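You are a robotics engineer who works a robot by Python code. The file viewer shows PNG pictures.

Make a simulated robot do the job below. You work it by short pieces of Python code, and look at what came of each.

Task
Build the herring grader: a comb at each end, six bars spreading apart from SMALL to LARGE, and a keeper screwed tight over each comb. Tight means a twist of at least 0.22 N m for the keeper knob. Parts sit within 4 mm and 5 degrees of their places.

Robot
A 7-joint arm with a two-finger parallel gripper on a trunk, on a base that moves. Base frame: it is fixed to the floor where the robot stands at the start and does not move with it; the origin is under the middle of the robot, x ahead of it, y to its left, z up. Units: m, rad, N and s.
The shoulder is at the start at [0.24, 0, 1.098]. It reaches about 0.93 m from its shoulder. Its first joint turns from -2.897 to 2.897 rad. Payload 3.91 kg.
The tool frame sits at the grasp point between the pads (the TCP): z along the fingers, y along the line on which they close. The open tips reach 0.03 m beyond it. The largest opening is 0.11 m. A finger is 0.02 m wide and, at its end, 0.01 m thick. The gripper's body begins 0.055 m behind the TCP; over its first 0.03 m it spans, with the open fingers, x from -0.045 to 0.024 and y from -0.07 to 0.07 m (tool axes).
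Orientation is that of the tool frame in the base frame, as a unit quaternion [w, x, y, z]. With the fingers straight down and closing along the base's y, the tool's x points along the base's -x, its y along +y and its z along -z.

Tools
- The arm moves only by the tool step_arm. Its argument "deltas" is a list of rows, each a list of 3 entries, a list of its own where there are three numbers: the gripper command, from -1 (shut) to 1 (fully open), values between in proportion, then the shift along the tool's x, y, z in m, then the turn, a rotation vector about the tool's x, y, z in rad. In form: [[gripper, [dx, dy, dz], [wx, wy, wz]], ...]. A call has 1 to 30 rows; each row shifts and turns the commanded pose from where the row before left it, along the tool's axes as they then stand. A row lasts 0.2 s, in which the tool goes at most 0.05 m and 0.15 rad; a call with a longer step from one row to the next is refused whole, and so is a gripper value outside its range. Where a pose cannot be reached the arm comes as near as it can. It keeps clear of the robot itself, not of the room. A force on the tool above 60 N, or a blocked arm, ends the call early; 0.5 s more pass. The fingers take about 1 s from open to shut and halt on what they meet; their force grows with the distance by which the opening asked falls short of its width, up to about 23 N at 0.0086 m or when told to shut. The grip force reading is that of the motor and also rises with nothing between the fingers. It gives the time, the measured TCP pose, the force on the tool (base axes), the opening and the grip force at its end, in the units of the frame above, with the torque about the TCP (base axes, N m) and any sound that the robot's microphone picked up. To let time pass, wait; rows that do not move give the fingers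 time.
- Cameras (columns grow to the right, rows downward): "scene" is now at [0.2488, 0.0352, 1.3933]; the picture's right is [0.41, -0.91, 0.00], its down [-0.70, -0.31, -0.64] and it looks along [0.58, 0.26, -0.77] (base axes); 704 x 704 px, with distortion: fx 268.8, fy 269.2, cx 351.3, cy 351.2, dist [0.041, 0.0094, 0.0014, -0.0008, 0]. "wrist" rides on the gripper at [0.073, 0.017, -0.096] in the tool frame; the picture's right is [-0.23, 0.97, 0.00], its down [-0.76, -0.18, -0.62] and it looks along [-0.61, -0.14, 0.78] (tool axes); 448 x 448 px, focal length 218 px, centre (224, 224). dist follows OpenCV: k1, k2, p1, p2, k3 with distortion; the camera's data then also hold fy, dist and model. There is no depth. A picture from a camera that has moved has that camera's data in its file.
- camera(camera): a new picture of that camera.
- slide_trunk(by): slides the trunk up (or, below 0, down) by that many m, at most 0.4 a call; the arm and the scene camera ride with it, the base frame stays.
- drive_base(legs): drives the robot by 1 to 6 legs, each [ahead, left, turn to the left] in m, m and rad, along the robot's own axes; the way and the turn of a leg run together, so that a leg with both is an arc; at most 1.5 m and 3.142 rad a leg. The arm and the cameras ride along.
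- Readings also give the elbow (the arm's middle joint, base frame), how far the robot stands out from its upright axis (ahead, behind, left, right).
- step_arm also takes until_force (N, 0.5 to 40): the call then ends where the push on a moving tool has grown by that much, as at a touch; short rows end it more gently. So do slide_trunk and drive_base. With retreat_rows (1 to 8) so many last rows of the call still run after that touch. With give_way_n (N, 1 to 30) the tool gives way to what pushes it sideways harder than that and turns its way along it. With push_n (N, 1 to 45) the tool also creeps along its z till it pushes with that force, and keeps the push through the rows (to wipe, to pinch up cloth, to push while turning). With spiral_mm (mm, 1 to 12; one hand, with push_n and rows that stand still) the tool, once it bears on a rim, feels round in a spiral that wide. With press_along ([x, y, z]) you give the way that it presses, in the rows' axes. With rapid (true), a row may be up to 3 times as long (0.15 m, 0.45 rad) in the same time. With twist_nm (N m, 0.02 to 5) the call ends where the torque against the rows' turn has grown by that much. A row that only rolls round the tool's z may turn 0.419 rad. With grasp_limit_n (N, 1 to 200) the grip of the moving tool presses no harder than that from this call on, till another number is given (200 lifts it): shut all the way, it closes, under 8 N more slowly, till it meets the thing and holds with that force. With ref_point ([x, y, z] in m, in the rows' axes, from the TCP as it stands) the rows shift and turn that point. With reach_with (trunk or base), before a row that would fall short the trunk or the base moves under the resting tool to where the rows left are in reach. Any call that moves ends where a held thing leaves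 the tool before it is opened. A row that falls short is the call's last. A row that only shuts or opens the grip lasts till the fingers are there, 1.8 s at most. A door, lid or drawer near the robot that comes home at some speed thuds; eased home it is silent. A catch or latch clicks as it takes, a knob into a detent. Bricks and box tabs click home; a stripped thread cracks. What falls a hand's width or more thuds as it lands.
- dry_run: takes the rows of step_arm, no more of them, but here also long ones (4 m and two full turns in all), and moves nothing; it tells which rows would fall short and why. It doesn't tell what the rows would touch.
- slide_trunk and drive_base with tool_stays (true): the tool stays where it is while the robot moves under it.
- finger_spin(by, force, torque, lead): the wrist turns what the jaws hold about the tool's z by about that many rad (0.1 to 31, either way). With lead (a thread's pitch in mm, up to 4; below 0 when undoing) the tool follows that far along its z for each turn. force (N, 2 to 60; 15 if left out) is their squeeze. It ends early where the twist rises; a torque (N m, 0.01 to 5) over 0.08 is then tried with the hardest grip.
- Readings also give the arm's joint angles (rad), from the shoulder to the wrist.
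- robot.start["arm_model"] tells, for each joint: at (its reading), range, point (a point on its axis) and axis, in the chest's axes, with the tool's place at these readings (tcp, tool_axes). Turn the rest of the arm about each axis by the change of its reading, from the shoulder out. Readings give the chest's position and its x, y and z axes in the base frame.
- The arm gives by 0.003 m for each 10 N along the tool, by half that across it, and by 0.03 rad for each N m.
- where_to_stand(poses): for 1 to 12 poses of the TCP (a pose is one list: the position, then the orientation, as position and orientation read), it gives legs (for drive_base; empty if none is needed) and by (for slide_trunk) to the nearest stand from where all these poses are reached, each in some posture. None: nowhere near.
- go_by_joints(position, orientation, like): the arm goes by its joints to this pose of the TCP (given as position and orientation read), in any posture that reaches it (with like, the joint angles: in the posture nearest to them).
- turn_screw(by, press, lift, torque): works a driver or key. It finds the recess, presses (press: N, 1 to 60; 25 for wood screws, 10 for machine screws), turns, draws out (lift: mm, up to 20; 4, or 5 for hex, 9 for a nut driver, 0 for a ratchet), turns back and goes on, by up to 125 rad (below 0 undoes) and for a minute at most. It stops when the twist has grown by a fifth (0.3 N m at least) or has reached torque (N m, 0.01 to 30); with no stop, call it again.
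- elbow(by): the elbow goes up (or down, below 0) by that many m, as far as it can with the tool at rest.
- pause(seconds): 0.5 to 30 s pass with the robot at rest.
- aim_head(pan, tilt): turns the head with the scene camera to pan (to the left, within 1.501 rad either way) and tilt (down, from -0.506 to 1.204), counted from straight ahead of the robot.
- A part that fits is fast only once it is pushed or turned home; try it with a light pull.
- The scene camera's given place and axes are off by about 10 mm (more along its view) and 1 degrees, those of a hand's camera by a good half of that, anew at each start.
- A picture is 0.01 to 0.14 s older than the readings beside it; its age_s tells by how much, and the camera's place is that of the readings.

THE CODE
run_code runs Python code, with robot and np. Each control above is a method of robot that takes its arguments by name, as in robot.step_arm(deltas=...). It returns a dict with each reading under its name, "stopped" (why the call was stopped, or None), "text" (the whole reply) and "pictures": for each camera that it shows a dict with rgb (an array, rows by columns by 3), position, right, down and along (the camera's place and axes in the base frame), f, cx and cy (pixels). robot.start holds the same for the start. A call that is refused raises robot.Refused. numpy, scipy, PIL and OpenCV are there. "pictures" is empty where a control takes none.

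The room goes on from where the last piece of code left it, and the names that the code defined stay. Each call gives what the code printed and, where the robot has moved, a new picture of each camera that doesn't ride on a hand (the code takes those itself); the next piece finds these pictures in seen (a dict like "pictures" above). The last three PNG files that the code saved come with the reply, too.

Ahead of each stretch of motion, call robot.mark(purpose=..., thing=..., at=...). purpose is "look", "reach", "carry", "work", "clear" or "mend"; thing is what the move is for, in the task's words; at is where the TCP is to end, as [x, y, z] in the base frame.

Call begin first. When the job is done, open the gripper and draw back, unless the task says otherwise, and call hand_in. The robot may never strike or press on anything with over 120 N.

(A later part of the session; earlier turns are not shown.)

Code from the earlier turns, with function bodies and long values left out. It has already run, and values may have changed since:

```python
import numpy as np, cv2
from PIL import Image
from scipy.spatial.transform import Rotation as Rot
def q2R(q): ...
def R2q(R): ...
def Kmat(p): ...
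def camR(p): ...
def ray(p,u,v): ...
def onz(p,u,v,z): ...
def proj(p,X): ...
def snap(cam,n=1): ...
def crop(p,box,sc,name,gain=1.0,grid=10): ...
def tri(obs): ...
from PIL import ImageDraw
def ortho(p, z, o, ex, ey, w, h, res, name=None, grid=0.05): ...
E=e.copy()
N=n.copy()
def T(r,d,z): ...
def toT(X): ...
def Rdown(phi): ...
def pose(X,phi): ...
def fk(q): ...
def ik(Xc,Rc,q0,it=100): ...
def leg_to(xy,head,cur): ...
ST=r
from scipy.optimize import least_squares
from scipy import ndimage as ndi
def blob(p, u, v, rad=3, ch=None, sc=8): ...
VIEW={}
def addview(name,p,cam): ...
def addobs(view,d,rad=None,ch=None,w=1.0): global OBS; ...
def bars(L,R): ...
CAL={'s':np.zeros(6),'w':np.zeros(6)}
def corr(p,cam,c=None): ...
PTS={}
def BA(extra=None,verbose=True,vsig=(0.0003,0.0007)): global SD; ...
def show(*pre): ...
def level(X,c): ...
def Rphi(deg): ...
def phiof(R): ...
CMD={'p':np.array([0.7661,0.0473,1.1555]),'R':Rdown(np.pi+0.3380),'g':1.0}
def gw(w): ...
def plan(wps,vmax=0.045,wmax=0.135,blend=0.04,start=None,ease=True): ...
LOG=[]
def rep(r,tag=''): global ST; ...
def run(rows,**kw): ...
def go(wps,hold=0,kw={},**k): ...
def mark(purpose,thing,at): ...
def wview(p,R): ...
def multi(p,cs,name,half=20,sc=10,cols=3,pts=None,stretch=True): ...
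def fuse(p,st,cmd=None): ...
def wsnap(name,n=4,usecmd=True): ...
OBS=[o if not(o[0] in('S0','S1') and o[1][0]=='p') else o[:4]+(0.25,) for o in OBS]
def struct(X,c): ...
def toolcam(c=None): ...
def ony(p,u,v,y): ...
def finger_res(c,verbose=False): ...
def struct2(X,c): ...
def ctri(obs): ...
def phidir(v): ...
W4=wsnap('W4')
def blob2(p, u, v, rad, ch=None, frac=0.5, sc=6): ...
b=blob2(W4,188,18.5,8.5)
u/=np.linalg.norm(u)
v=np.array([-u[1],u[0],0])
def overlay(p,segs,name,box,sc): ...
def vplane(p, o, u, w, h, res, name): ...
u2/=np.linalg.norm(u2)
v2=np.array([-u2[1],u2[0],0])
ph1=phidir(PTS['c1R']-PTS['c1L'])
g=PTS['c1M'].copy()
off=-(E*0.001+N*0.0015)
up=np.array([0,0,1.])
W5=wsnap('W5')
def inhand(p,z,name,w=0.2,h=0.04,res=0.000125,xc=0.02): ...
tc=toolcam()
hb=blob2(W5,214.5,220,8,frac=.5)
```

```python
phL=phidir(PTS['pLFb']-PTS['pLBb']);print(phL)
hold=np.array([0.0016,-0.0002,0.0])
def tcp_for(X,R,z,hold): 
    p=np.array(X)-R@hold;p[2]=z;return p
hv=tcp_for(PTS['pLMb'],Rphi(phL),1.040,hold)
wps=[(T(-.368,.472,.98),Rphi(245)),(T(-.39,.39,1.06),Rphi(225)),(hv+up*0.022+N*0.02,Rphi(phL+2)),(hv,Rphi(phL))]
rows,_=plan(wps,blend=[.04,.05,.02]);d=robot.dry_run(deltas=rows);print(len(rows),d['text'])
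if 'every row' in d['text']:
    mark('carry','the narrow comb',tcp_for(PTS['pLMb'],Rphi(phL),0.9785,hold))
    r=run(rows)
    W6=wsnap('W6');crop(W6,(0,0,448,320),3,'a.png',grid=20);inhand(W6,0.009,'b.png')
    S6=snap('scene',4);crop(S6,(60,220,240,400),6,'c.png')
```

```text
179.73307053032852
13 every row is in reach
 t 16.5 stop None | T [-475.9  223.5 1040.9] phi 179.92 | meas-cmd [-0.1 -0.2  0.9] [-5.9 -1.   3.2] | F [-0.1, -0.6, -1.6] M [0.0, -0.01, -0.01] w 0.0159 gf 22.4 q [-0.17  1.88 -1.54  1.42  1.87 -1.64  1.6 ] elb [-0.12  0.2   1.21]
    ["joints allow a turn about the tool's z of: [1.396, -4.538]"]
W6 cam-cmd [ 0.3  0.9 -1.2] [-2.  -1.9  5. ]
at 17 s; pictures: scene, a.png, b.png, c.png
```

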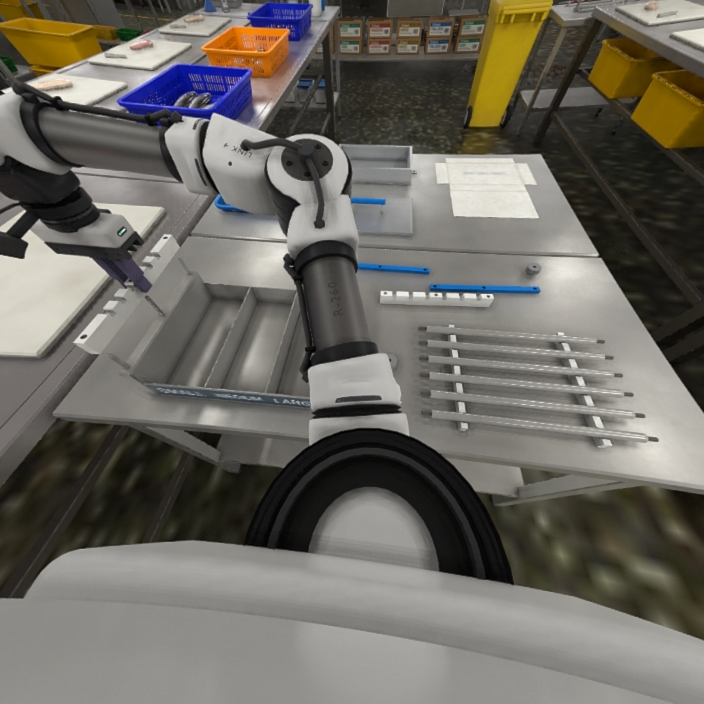

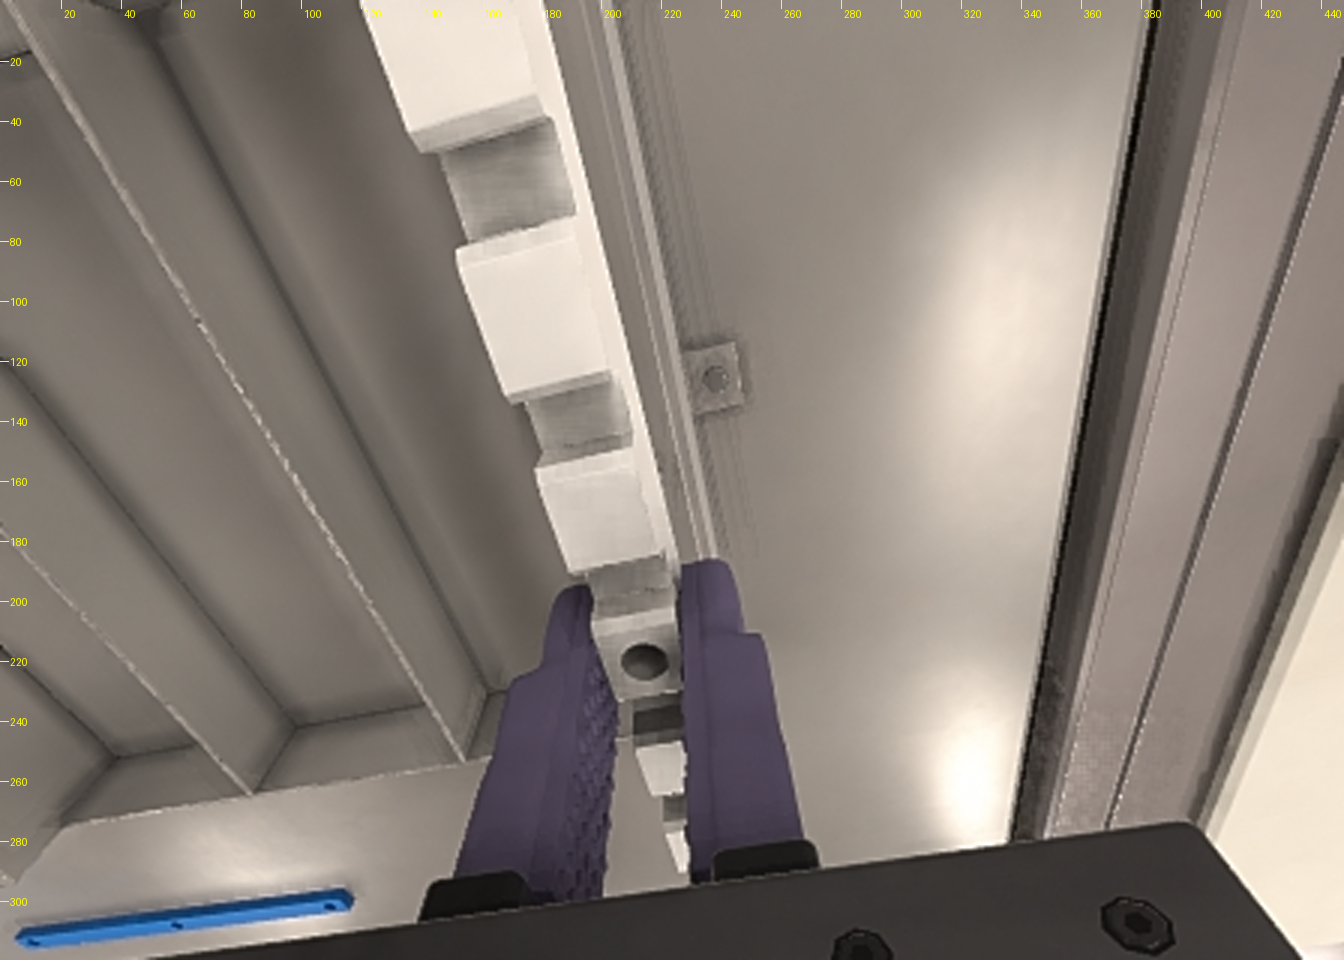

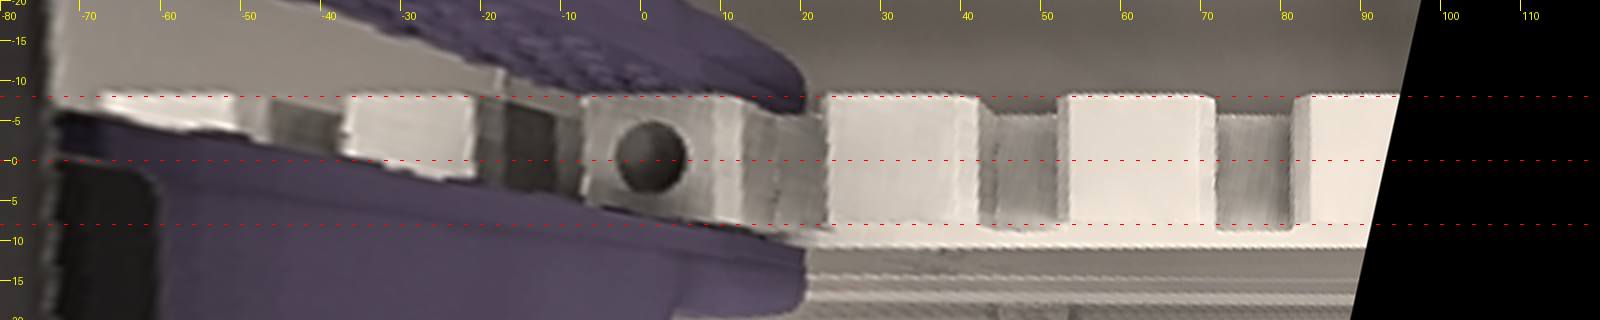

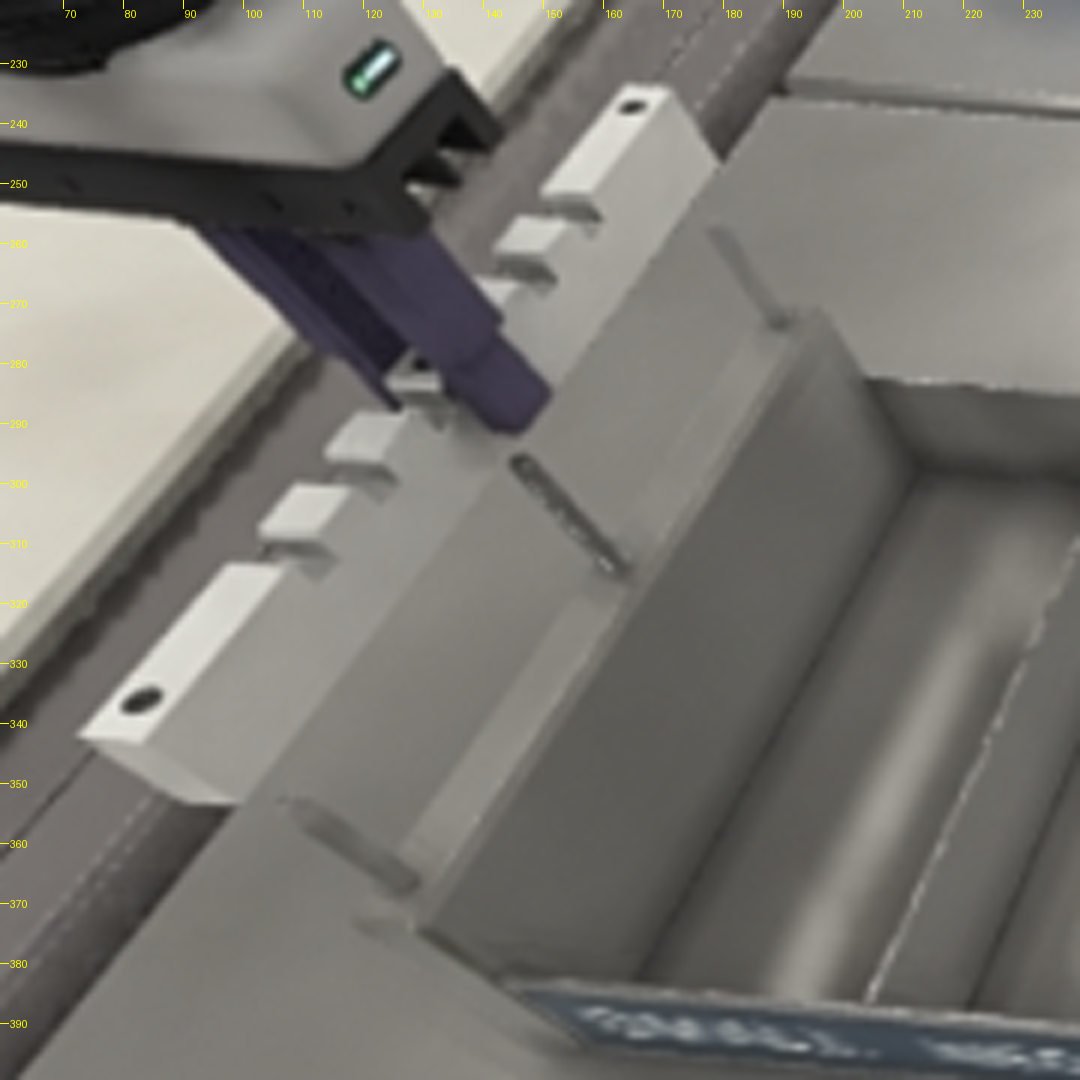

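```python
def resect(view,obs=None,sig=(0.0008,0.0012),verbose=True):
    p,cam=VIEW[view];oo=[o for o in OBS if o[0]==view and o[1] in PTS]
    X=np.array([PTS[o[1]] for o in oo]);uv=np.array([o[2:4] for o in oo]);w=np.array([o[4] for o in oo])
    f=lambda x:np.r_[((proj(corr(p,cam,CAL[cam]+x),X)-uv)*w[:,None]/.25).ravel(),x[:3]/sig[0],x[3:]/sig[1]]
    x=least_squares(f,np.zeros(6),x_scale=.001,loss='soft_l1',f_scale=2).x;q=corr(p,cam,CAL[cam]+x)
    if verbose:print(view,'resect',(x*1000).round(1),{o[1]:e.round(1).tolist() for o,e in zip(oo,proj(q,X)-uv)})
    if cam=='w':
        tc=toolcam();q['Rt']=camR(q)@camR(tc).T;q['tcp']=q['position']-q['Rt']@tc['position']
    return q
q=corr(W6,'w');print({k:proj(q,PTS[k])[0].round(1) for k in('d1B','d2B','k1L','k1M','k1R','d1F')})
multi(W6,[(154,252),(84,262),(110,301),(58,307),(16,312),(237,126)],'a.png',half=16,sc=12)
FU=(PTS['pRMb']-PTS['pLMb']);FU[2]=0;FL=np.linalg.norm(FU);FU/=FL;FV=np.array([-FU[1],FU[0],0])
ortho(q,0.9397,PTS['pLMb'],FV,-FU,0.24,0.08,0.0002,'b.png',grid=0.01)
ortho(corr(*VIEW['W3']),0.9397,PTS['pLMb'],FV,-FU,0.3,0.06,0.0002,'c.png',grid=0.01)
```

```text
{'d1B': array([155.1, 253.8]), 'd2B': array([ 84.4, 265.1]), 'k1L': array([111.7, 301.8]), 'k1M': array([ 61. , 307.7]), 'k1R': array([ 13.3, 313.5]), 'd1F': array([-2.1, -9.4])}
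at 17 s; pictures: a.png, b.png, c.png
```

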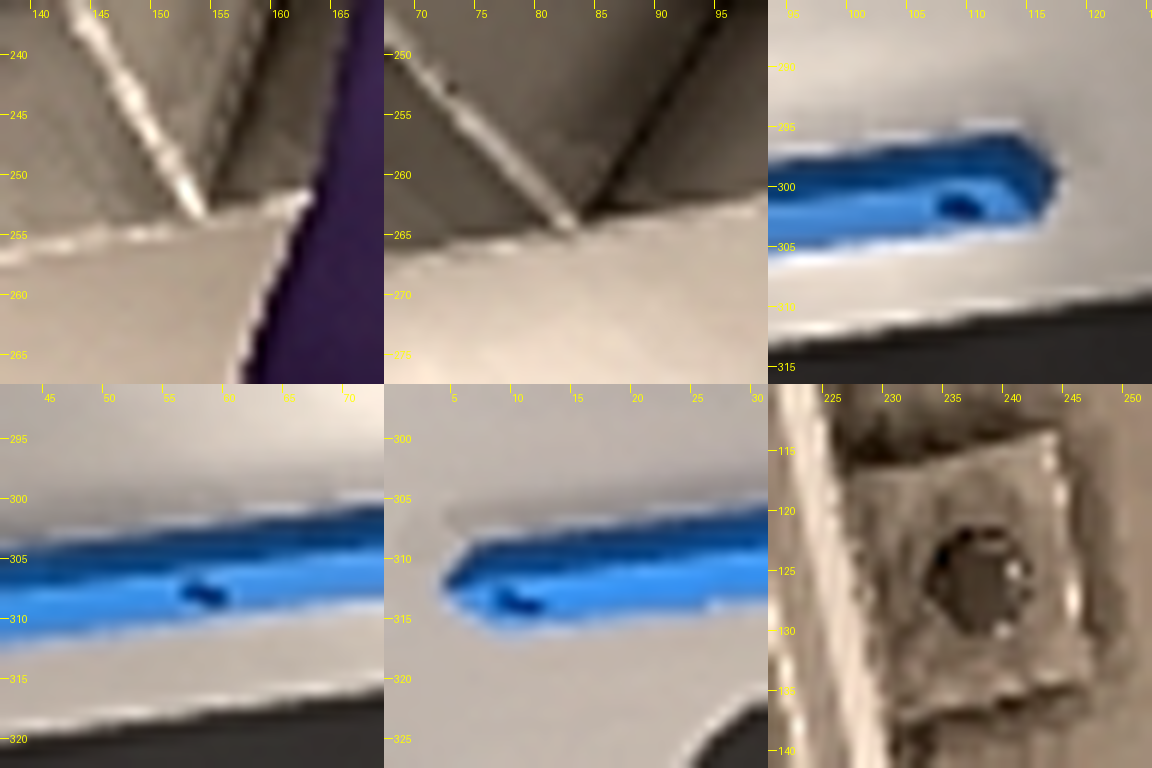

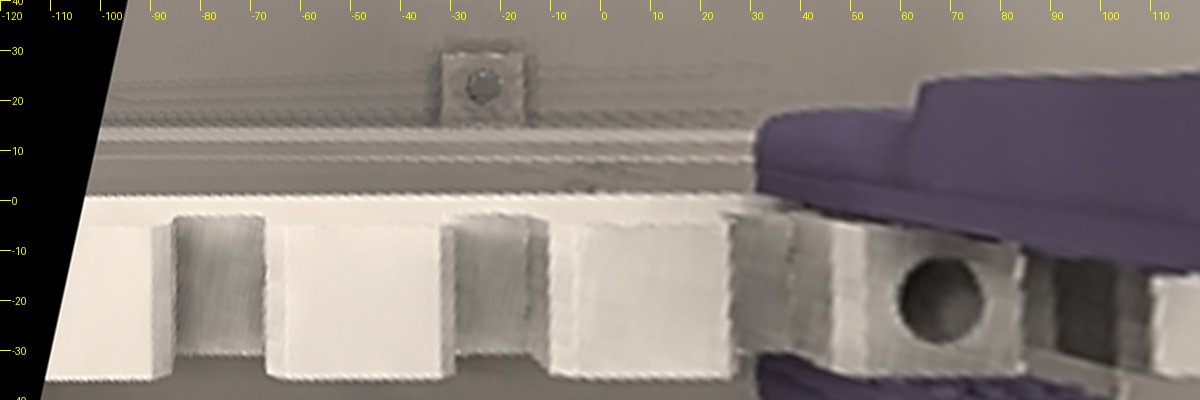

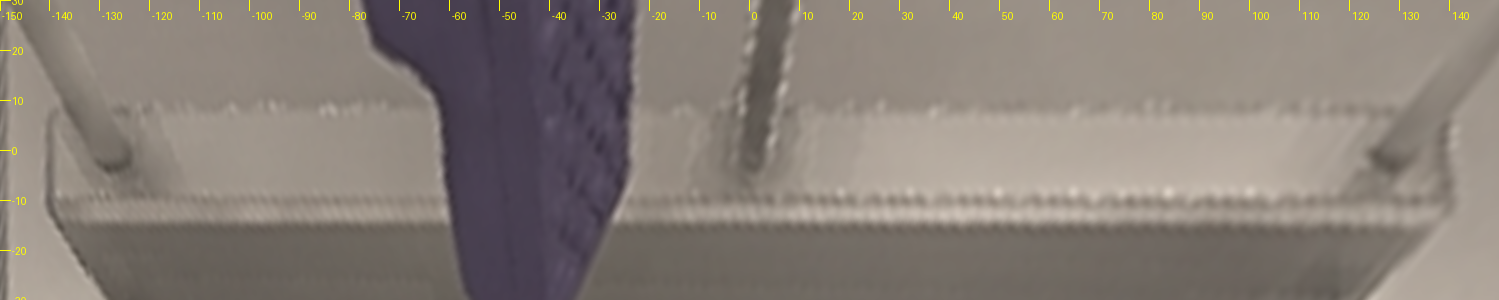

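```python
addobs('W6',{'d1B':(154.5,253.8),'d2B':(83.3,264.6)},w=.6)
addobs('W6',{'k1L':(109.5,301.7),'k1M':(58.5,308),'k1R':(10.7,313.7)},2,2)
BA(struct2,vsig=(0.0008,0.0012));show('pL','pR','k1')
FU=(PTS['pRMb']-PTS['pLMb']);FU[2]=0;FL=np.linalg.norm(FU);FU/=FL;FV=np.array([-FU[1],FU[0],0])
q=resect('W6');print('tcp',toT(q['tcp'])*1000,phiof(q['Rt']),'want',toT(tcp_for(PTS['pLMb'],q['Rt'],1.04,hold))*1000,phidir(-FV))
def profile(p,o,u,v,a0,a1,b0,b1,res=0.0001):
    a=np.arange(a0,a1,0.0005);b=np.arange(b0,b1,res);A_,B_=np.meshgrid(a,b)
    X=o+A_[...,None]*u+B_[...,None]*v;uv=proj(p,X.reshape(-1,3)).reshape(*A_.shape,2).astype(np.float32)
    return b,cv2.remap(p['rgb'].astype(np.float32).mean(2),uv[...,0],uv[...,1],cv2.INTER_CUBIC).mean(1)
from scipy.signal import find_peaks
for a0,a1 in((-.095,-.06),(-.06,-.035),(-.012,.025)):
    b,pr=profile(q,PTS['pLMb'],FV,-FU,a0,a1,-.003,.018);gr=np.gradient(ndi.gaussian_filter1d(pr,2))
    pk,_=find_peaks(np.abs(gr),height=0.8);print(a0,a1,[(round(b[i]*1000,1),round(float(gr[i]),1)) for i in pk])
```

```text
S0 38 rms 0.3 [('c2M', array([-0.1,  1.1])), ('k1M', array([ 0.2, -1.1]))]
S1 41 rms 0.29 [('pLMt', array([-0.8, -0.8])), ('pRFb', array([-0.1,  1. ])), ('pRMb', array([0.1, 0.9]))]
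W1 20 rms 0.18 []
W2 20 rms 0.44 [('b3L', array([ 1. , -1.2])), ('d1B', array([0.8, 0.3]))]
W3 11 rms 0.41 [('pLFb', array([-0.5, -1.2]))]
W4 5 rms 0.36 [('pLBb', array([ 0.5, -1. ]))]
W6 5 rms 0.2 []
scene [ -0.4   2.2   9.9  15.  -12.9   2.7] [1.3 1.6 1.6 1.9 1.5 1.5]
wrist [ 3.5 -5.8  2.1 -1.1 11.6 -4.4] [0.3 1.  1.2 1.6 1.4 1.2]
k1L [-153.4  524.1  858.2] [0.9 0.8 1.7]
k1M [-25.2 521.2 858. ] [0.9 0.7 1.7]
k1R [102.9 518.3 858.2] [1.1 0.8 1.7]
pLBb [-474.6  349.9  940. ] [0.7 0.8 1.7]
pLBt [-474.7  349.9  983.8] [0.7 0.9 1.7]
pLFb [-475.8   93.5  940.1] [0.7 0.8 1.7]
pLFt [-475.8   93.4  983.8] [0.7 0.8 1.7]
pLMb [-475.2  221.7  940. ] [0.7 0.8 1.7]
pLMt [-475.2  221.7  990.1] [0.7 0.8 1.7]
pRBb [-94.8 348.3 940. ] [0.6 0.7 1.7]
pRBt [-94.8 348.2 983.8] [0.7 0.7 1.7]
pRFb [-96.   91.9 940.1] [0.6 0.6 1.7]
pRFt [-96.   91.9 983.8] [0.6 0.7 1.7]
pRMb [-95.4 220.  940.1] [0.6 0.6 1.7]
pRMt [-95.4 220.1 990.2] [0.6 0.7 1.8]
W6 resect [ 0.3  0.3  0.4  0.2  1.2 -0.3] {'d1B': [-0.3, -0.2], 'd2B': [-0.1, 0.4], 'k1L': [0.2, 0.1], 'k1M': [0.1, -0.1], 'k1R': [-0.0, -0.1]}
tcp [-476.05200413  224.42151519 1039.76729321] 180.02634758486244 want [-475.40416443  223.31580993 1040.        ] 179.74823416803392
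-0.095 -0.06 [(np.float64(-2.4), 3.5), (np.float64(0.5), 1.9), (np.float64(1.6), -14.1), (np.float64(2.7), 1.5), (np.float64(8.8), 2.2), (np.float64(9.8), -2.0), (np.float64(12.5), 5.2), (np.float64(15.2), -6.7), (np.float64(17.2), 1.8)]
-0.06 -0.035 [(np.float64(0.6), 1.8), (np.float64(1.8), -13.0), (np.float64(3.0), 1.4), (np.float64(8.7), 3.6), (np.float64(9.7), -2.9), (np.float64(12.6), 4.6), (np.float64(15.2), -6.3), (np.float64(17.4), 1.4)]
-0.012 0.025 [(np.float64(0.7), 1.4), (np.float64(2.1), -9.1), (np.float64(8.6), 4.7), (np.float64(9.8), -3.4), (np.float64(12.6), 3.8), (np.float64(15.0), -4.4)]
at 17 s; pictures: none, as the robot has not moved
```

```python
def Rz(a): return Rot.from_rotvec([0,0,a]).as_matrix()
p0=CMD['p']+E*0.0006-N*0.001;R0=Rz(-0.006)@CMD['R']
def zat(p,z): p=np.array(p,float);p[2]=z;return p
rows,_=plan([(zat(p0,1.034),R0),(zat(p0,0.975),None)],vmax=0.005,blend=0.001,ease=False)
r=run(rows,until_force=7)
W7=wsnap('W7',usecmd=False);crop(W7,(0,0,448,320),2,'a.png',grid=20)
S7=snap('scene',4);crop(S7,(60,220,240,400),6,'c.png')
```

```text
t 20.2 stop stopped in row 14: the force on the tool changed by as much as was asked; the commanded pose now lies on the row's line, as far along as the tool got | T [-475.5  224.2  977.8] phi 179.47 | meas-cmd [-0.3  1.5  2.8] [-1.6 -2.3  1.3] | F [1.1, 0.1, -0.2] M [0.03, -0.05, -0.02] w 0.0159 gf 22.6 q [-0.15  1.8  -1.61  1.48  1.8  -1.56  1.64] elb [-0.12  0.21  1.18]
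    ["joints allow a turn about the tool's z of: [1.396, -4.538]", "stopped in row 14: the force on the tool changed by as much as was asked; the commanded pose now lies on the row's line, as far along as the tool got"]
W7 cam-cmd [ 0.1  1.1 -1.1] [ 1.7  0.8 -0.7]
at 20 s; pictures: scene, a.png, c.png
```

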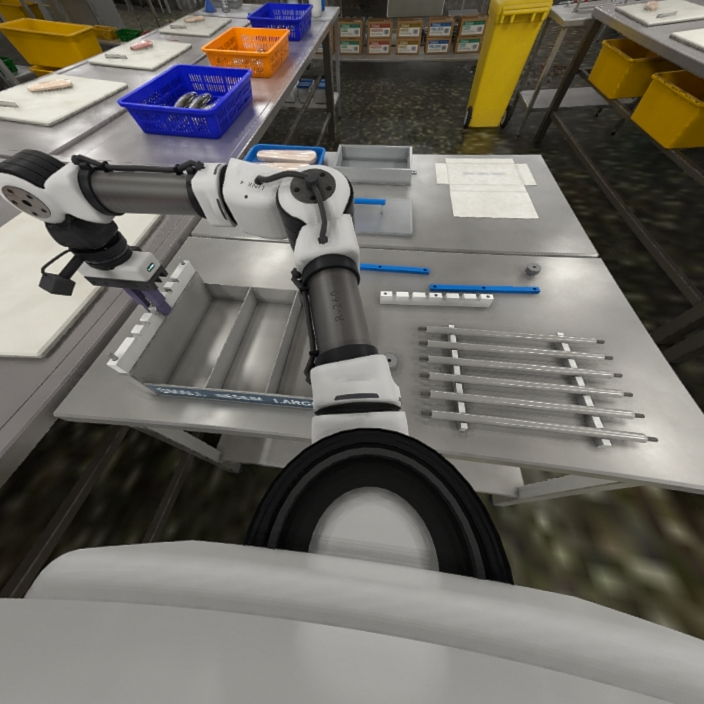

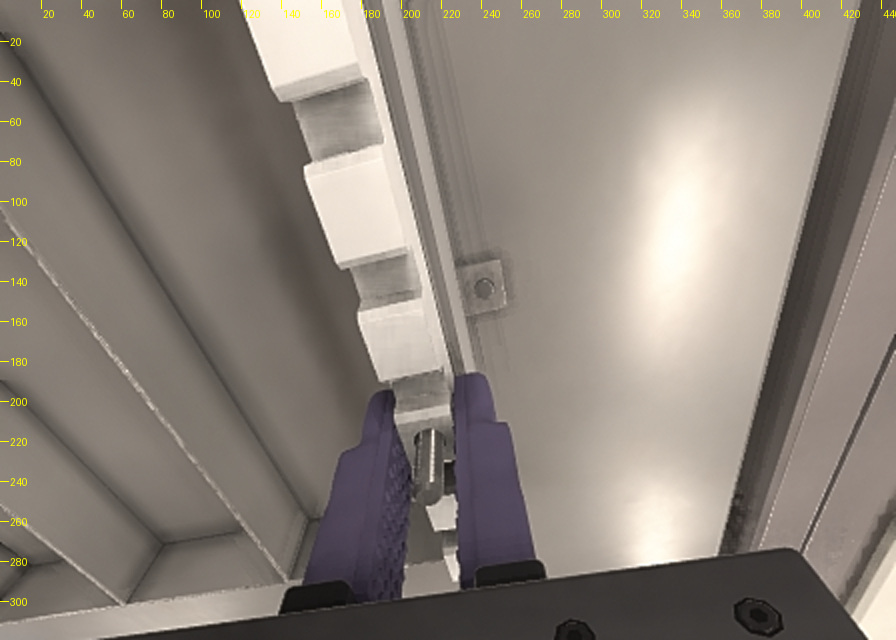

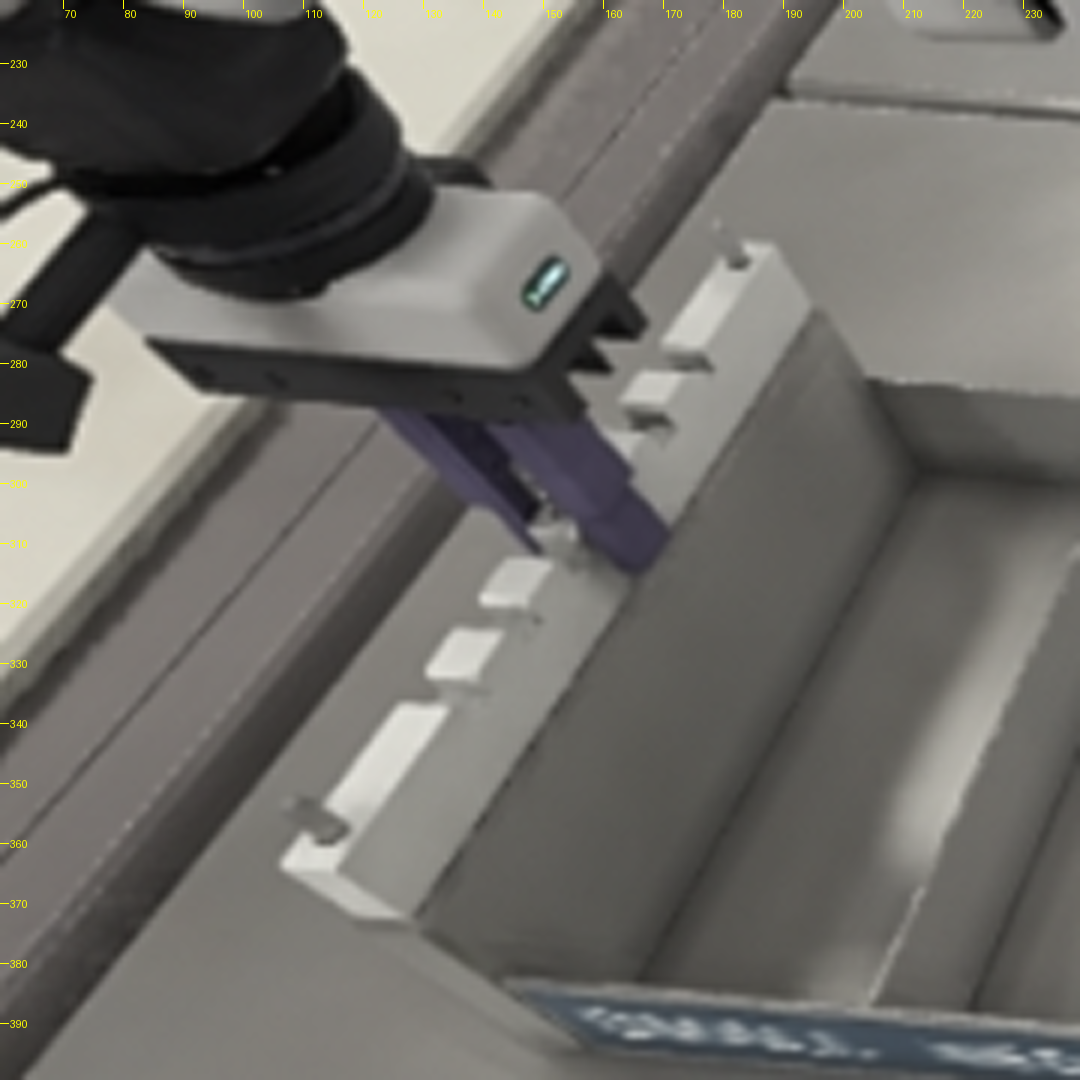

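```python
CMD['p']=zat(p0,0.9775);CMD['R']=R0
import re
def run(rows,**kw):
    for i in range(0,len(rows),30):
        ch=rows[i:i+30];r=robot.step_arm(deltas=ch,**kw)
        path=[(CMD['p'].copy(),CMD['R'].copy())]
        for g,d,w in ch:
            CMD['p']=CMD['p']+CMD['R']@np.array(d);CMD['R']=CMD['R']@Rot.from_rotvec(w).as_matrix();CMD['g']=g;path.append((CMD['p'].copy(),CMD['R'].copy()))
        if r['stopped']:
            pm=np.array(r['position']);best=None
            if "on the row's line" in r['stopped']:
                for (a,Ra),(b,Rb_) in zip(path[:-1],path[1:]):
                    t=np.clip((pm-a)@(b-a)/((b-a)@(b-a)+1e-12),0,1);x=a+t*(b-a);dd=np.linalg.norm(x-pm)
                    if best is None or dd<=best[0]:best=(dd,x,Ra@Rot.from_rotvec(t*Rot.from_matrix(Ra.T@Rb_).as_rotvec()).as_matrix())
                CMD['p'],CMD['R']=best[1],best[2]
            else: CMD['p']=pm;CMD['R']=q2R(r['orientation'])
            rep(r);break
        rep(r)
    return r
def rep(r,tag=''):
    global ST;ST=r
    Rm=q2R(r['orientation']);pm=np.array(r['position'])
    print(tag,'t',r['clock'],'| T',(toT(pm)*1000).round(1),'phi %.2f'%phiof(Rm),'| meas-cmd',(np.array([(pm-CMD['p'])@E,(pm-CMD['p'])@N,(pm-CMD['p'])[2]])*1000).round(1),(Rot.from_matrix(Rm@CMD['R'].T).as_rotvec()*1000).round(1),'| F',r['ft_force'],'M',r['ft_torque'],'w',r['width'],'gf',r['finger_force'],'q',np.round(r['joint angles'],2),'elb',toT(r['elbow']).round(2))
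    known=('clock','position','orientation','ft_force','ft_torque','width','finger_force','joint angles','elbow','trunk travel','robot x','stands out','chest','head pan','joints allow')
    ex=[l for l in r['text'].split('\n') if not l.startswith(known)]
    if ex: print('   ',ex)
    LOG.append((dict(CMD),{k:v for k,v in r.items() if k!='pictures'}))
ph2=phidir(PTS['c2R']-PTS['c2L']);print(ph2)
mark('clear','the narrow comb',zat(CMD['p'],1.06))
r=run([[gw(.04),[0,0,0],[0,0,0]]])
g2=zat(PTS['c2M'],0.886);hv=zat(g2+Rphi(ph2)[:,0]*0.028,1.01)
wps=[(zat(CMD['p'],1.075),None),(T(-.03,.345,1.075),Rphi(255),gw(.07)),(hv,Rphi(ph2))]
rows,_=plan(wps,blend=[.04,.08]);d=robot.dry_run(deltas=rows);print(len(rows),d['text'])
if 'every row' in d['text']:
    mark('reach','the wide comb',g2)
    r=run(rows)
    W8=wsnap('W8');crop(W8,(0,0,448,320),3,'a.png',grid=20)
    print({k:proj(corr(W8,'w'),PTS[k])[0].round(1) for k in PTS if k[:2] in('c2','k1','k2','pR','n1','b1','b2','d2')})
```

```text
272.53232991234563
 t 20.9 | T [-475.5  224.2  977.8] phi 179.47 | meas-cmd [-0.3  1.5  0.3] [-1.6 -2.3  1.3] | F [0.7, -0.6, -0.4] M [-0.05, 0.03, 0.02] w 0.0398 gf 0.1 q [-0.15  1.8  -1.61  1.48  1.8  -1.56  1.64] elb [-0.12  0.21  1.18]
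    ['mean force: [0.22, 0.24, 0.21]']
19 every row is in reach
 t 25.2 | T [ 147.8  399.2 1011.8] phi 272.50 | meas-cmd [-1.2 -1.   1.8] [-1.7  1.1 -0.6] | F [0.2, 0.1, -0.9] M [0.02, -0.03, -0.02] w 0.0699 gf 0.2 q [ 1.09  1.73 -1.44  1.52  1.73 -1.71 -1.16] elb [0.27 0.07 1.16]
W8 cam-cmd [-0.4  0.9 -0.4] [ 0.5  1.1 -1.5]
{'n1': array([386.6, 221.2]), 'c2L': array([243.1, 251.9]), 'c2M': array([224.1, 172.4]), 'c2R': array([186.7,  15.9]), 'k1M': array([166.3, 260.6]), 'k1R': array([134.8, 193.8]), 'k2L': array([178.6, 168.1]), 'k2M': array([125.4,  25.2]), 'k2R': array([  -9.8, -338.1]), 'b1L': array([318.1, 182.3]), 'b2L': array([355.2, 176.8]), 'b1R': array([  661.1, -2973.1]), 'b2R': array([ 1230.7, -3762.3]), 'k1L': array([186.4, 303.3]), 'pRFb': array([476.8, 302.3]), 'pRMb': array([376.4, 311.4]), 'pRBb': array([284.1, 319.9]), 'pRFt': array([510.4, 335.4]), 'pRBt': array([291.5, 352.2]), 'pRMt': array([399. , 349.7]), 'd2B': array([274.8, 335.3]), 'd2F': array([427.4, 322.2])}
at 25 s; pictures: scene, a.png
```

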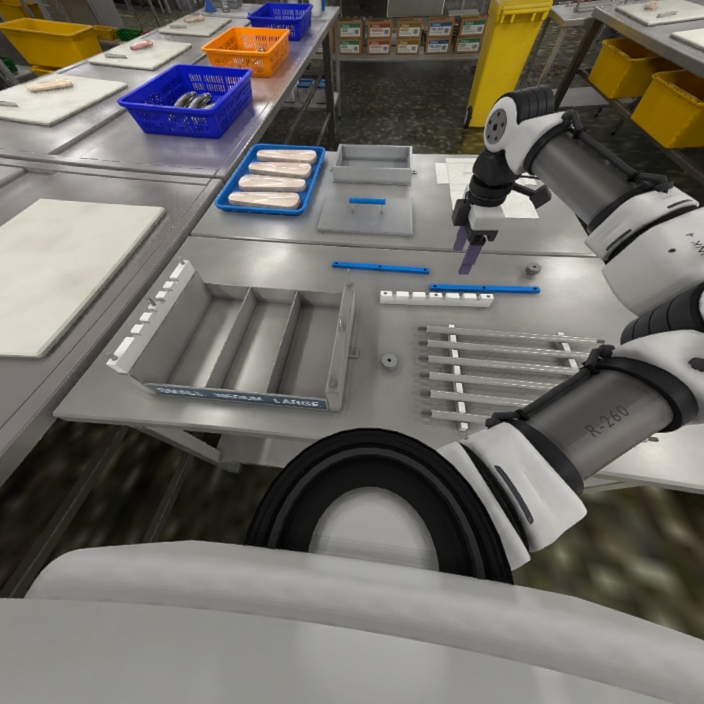

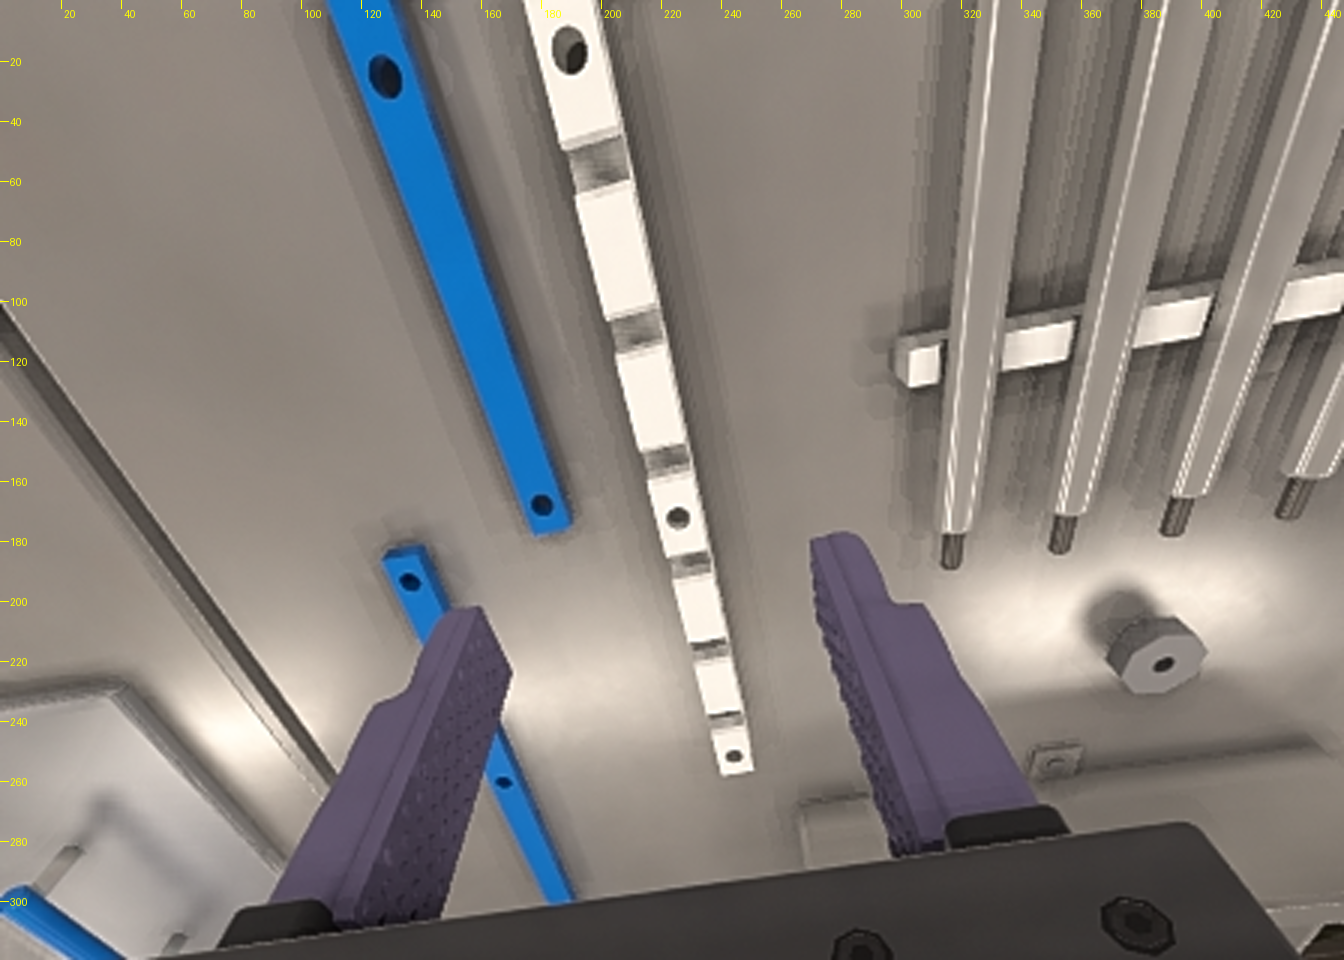

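```python
b=blob2(W8,189.3,16.2,9);print(b);addobs('W8',{'c2R':b[:2]});addobs('W8',{'c2M':(225.5,172)},4.5);addobs('W8',{'c2L':(244.2,251.5)},3)
b=blob2(W8,128,25,8.5,2);print(b);addobs('W8',{'k2M':b[:2]});addobs('W8',{'k2L':(180,167.8),'k1R':(136,193.3)},4.3,2);addobs('W8',{'k1M':(167.4,260)},3,2)
addobs('W8',{'n1':(387.2,220.8)},4)
BA(struct2,vsig=(0.0008,0.0012));finger_res(CAL['w'],True);show('pLM','pRM','c2','k','n','b1','b6')
q=resect('W8');print(toT(q['tcp'])*1000,toT(CMD['p'])*1000,phiof(q['Rt']))
ph2=phidir(PTS['c2R']-PTS['c2L']);g2=zat(PTS['c2M'],0.886);err=q['tcp']-CMD['p'];err[2]=0
r=go([(g2-err*.5+up*0.05,Rphi(ph2),gw(.04)),(g2-err*.5,None,gw(.036))],blend=0.03)
r=run([[-1,[0,0,0],[0,0,0]]])
W9=wsnap('W9');inhand(W9,0.009,'a.png')
```

```text
(189.3932941316227, 16.3542112140651, 7.044215675257241)
(128.02805656934308, 25.19373479318735, 6.225999565062577)
S0 38 rms 0.3 [('c2M', array([-0.1,  1.1])), ('k1M', array([ 0.2, -1.1]))]
S1 41 rms 0.29 [('pLMt', array([-0.8, -0.8])), ('pRFb', array([-0.1,  1. ])), ('pRMb', array([0.1, 0.9]))]
W1 20 rms 0.18 []
W2 20 rms 0.45 [('b3L', array([ 1. , -1.2])), ('d1B', array([0.8, 0.3]))]
W3 11 rms 0.41 [('pLFb', array([-0.5, -1.2]))]
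W4 5 rms 0.37 [('pLBb', array([ 0.6, -0.9]))]
W6 5 rms 0.19 []
W8 8 rms 0.04 []
scene [ -0.8   2.1   9.9  14.4 -12.6   3.4] [1.3 1.5 1.6 1.8 1.5 1.4]
wrist [ 3.5 -5.7  2.1 -0.4 11.4 -3.9] [0.2 1.  1.2 1.4 1.3 1.2]
hx,z [0.00960583 0.02901157] res mm [-0.1  -0.04 -0.04  0.14 -0.05  0.12  0.05 -0.04  0.   -0.18  0.08 -0.08]
b1L [ 84.8 291.6 869.9] [0.9 0.7 1.7]
b1R [465.4 289.6 869.9] [1.4 1.  1.7]
b6L [ 84.2  81.8 869.8] [0.7 0.8 1.7]
b6R [464.8  80.7 869.9] [1.  1.  1.7]
c2L [ -7.1 392.7 878.1] [0.6 0.5 1.6]
c2M [120.9 398.2 878.2] [0.6 0.5 1.6]
c2R [248.8 403.7 878.1] [0.7 0.6 1.6]
k1L [-153.1  523.4  858.1] [0.7 0.7 1.7]
k1M [-25.1 520.4 858. ] [0.7 0.6 1.7]
k1R [102.9 517.5 858.1] [0.8 0.6 1.7]
k2L [126.6 451.6 858.1] [0.7 0.6 1.7]
k2M [254.6 456.9 858. ] [0.8 0.6 1.7]
k2R [382.6 462.2 858.1] [1.  0.7 1.7]
n1 [  9.2 195.9 871.4] [0.5 0.5 1.6]
n2 [392.2 533.4 871.3] [1.7 0.9 1.7]
pLMb [-475.   221.6  940.1] [0.7 0.8 1.7]
pLMt [-475.   221.6  990.2] [0.7 0.8 1.7]
pRMb [-95.5 219.7 940.1] [0.5 0.6 1.7]
pRMt [-95.5 219.7 990.2] [0.6 0.6 1.7]
W8 resect [-0.9  0.3 -0.3 -0.1 -0.2 -0.4] {'c2R': [-0.0, -0.1], 'c2M': [0.0, 0.1], 'c2L': [-0.0, 0.0], 'k2M': [-0.0, 0.1], 'k2L': [-0.0, -0.0], 'k1R': [0.0, 0.0], 'k1M': [-0.0, -0.0], 'n1': [0.0, -0.0]}
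[ 148.52830239  401.04308533 1010.95043835] [ 148.97762099  400.19487562 1010.        ] 272.48243148668064
 t 26.7 | T [119.3 397.5 885.4] phi 272.50 | meas-cmd [-1.8 -0.3 -0.6] [-2.8 -0.5  0.7] | F [-0.1, -0.3, -0.1] M [0.03, 0.02, 0.01] w 0.0355 gf 0.1 q [ 1.08  1.6  -1.6   1.62  1.6  -1.54 -1.08] elb [0.27 0.07 1.1 ]
 t 27.7 | T [119.4 397.4 885.3] phi 272.50 | meas-cmd [-1.7 -0.3 -0.7] [-2.8 -0.5  0.7] | F [-1.1, 0.9, -0.5] M [-0.02, -0.04, 0.02] w 0.016 gf 22.8 q [ 1.08  1.6  -1.6   1.62  1.6  -1.54 -1.08] elb [0.27 0.07 1.1 ]
    ['mean force: [-0.1, -0.12, 0.05]']
W9 cam-cmd [-1.1  1.5 -1.3] [ 0.4  0.5 -0.7]
at 28 s; pictures: scene, a.png
```

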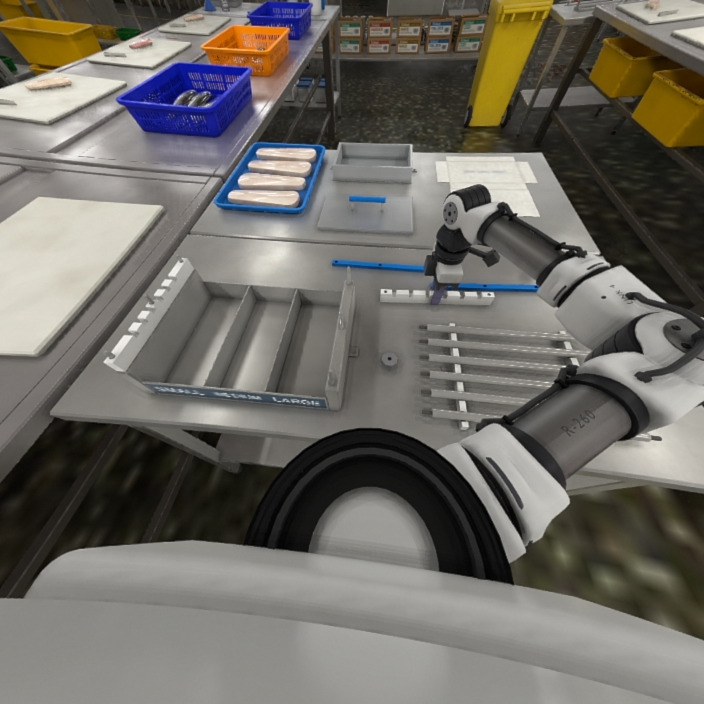

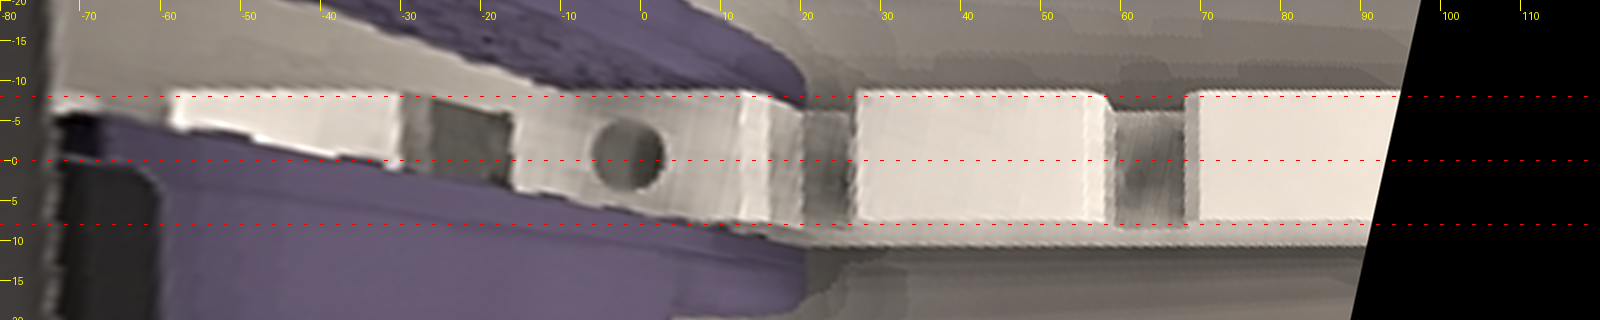

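```python
FU=(PTS['pRMb']-PTS['pLMb']);FU[2]=0;FL=np.linalg.norm(FU);FU/=FL;FV=np.array([-FU[1],FU[0],0]);phF=phidir(-FV);print(phF)
hold=np.array([-0.0002,-0.0002,0.0])
hv=tcp_for(PTS['pRMb'],Rphi(phF),1.038,hold)-N*0.0007
wps=[(zat(CMD['p'],0.99),None),(T(0.02,.30,1.06),Rphi(222)),(hv+up*0.02+E*0.01,Rphi(phF+1)),(hv,Rphi(phF-0.2))]
rows,_=plan(wps,blend=[.05,.05,.02]);d=robot.dry_run(deltas=rows);print(len(rows),d['text'])
if 'every row' in d['text']:
    mark('carry','the wide comb',zat(hv,0.977))
    r=run(rows)
    W10=wsnap('W10');crop(W10,(0,0,448,320),3,'a.png',grid=20);inhand(W10,0.007,'b.png')
    print({k:proj(corr(W10,'w'),PTS[k])[0].round(1) for k in PTS if k[:2] in('k1','k2','n1','d1','d2')})
```

```text
179.70450964946275
16 every row is in reach
 t 31.3 | T [ -97.   220.6 1038.1] phi 179.45 | meas-cmd [-1.3  1.8  0.1] [-2.  -0.3 -1. ] | F [0.4, -0.6, -2.2] M [0.01, -0.01, 0.01] w 0.016 gf 23.0 q [ 0.99  1.91 -1.29  2.21  2.01 -1.58  1.28] elb [0.24 0.08 1.22]
W10 cam-cmd [-0.4  1.6 -1.9] [-1.5 -0.6 -3.1]
{'n1': array([124.8, 138.4]), 'k1M': array([220.8, 288.6]), 'k1R': array([162.7, 296.1]), 'k2L': array([138.3, 279.2]), 'k2M': array([ 82.9, 289.6]), 'k2R': array([ 32.4, 299.2]), 'k1L': array([283.2, 280.6]), 'd2B': array([337.3, 226.3]), 'd1B': array([435.9, 209.6]), 'd1F': array([ 649.3, -252.9]), 'd2F': array([ 384.7, -151.6])}
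at 31 s; pictures: scene, a.png, b.png
```

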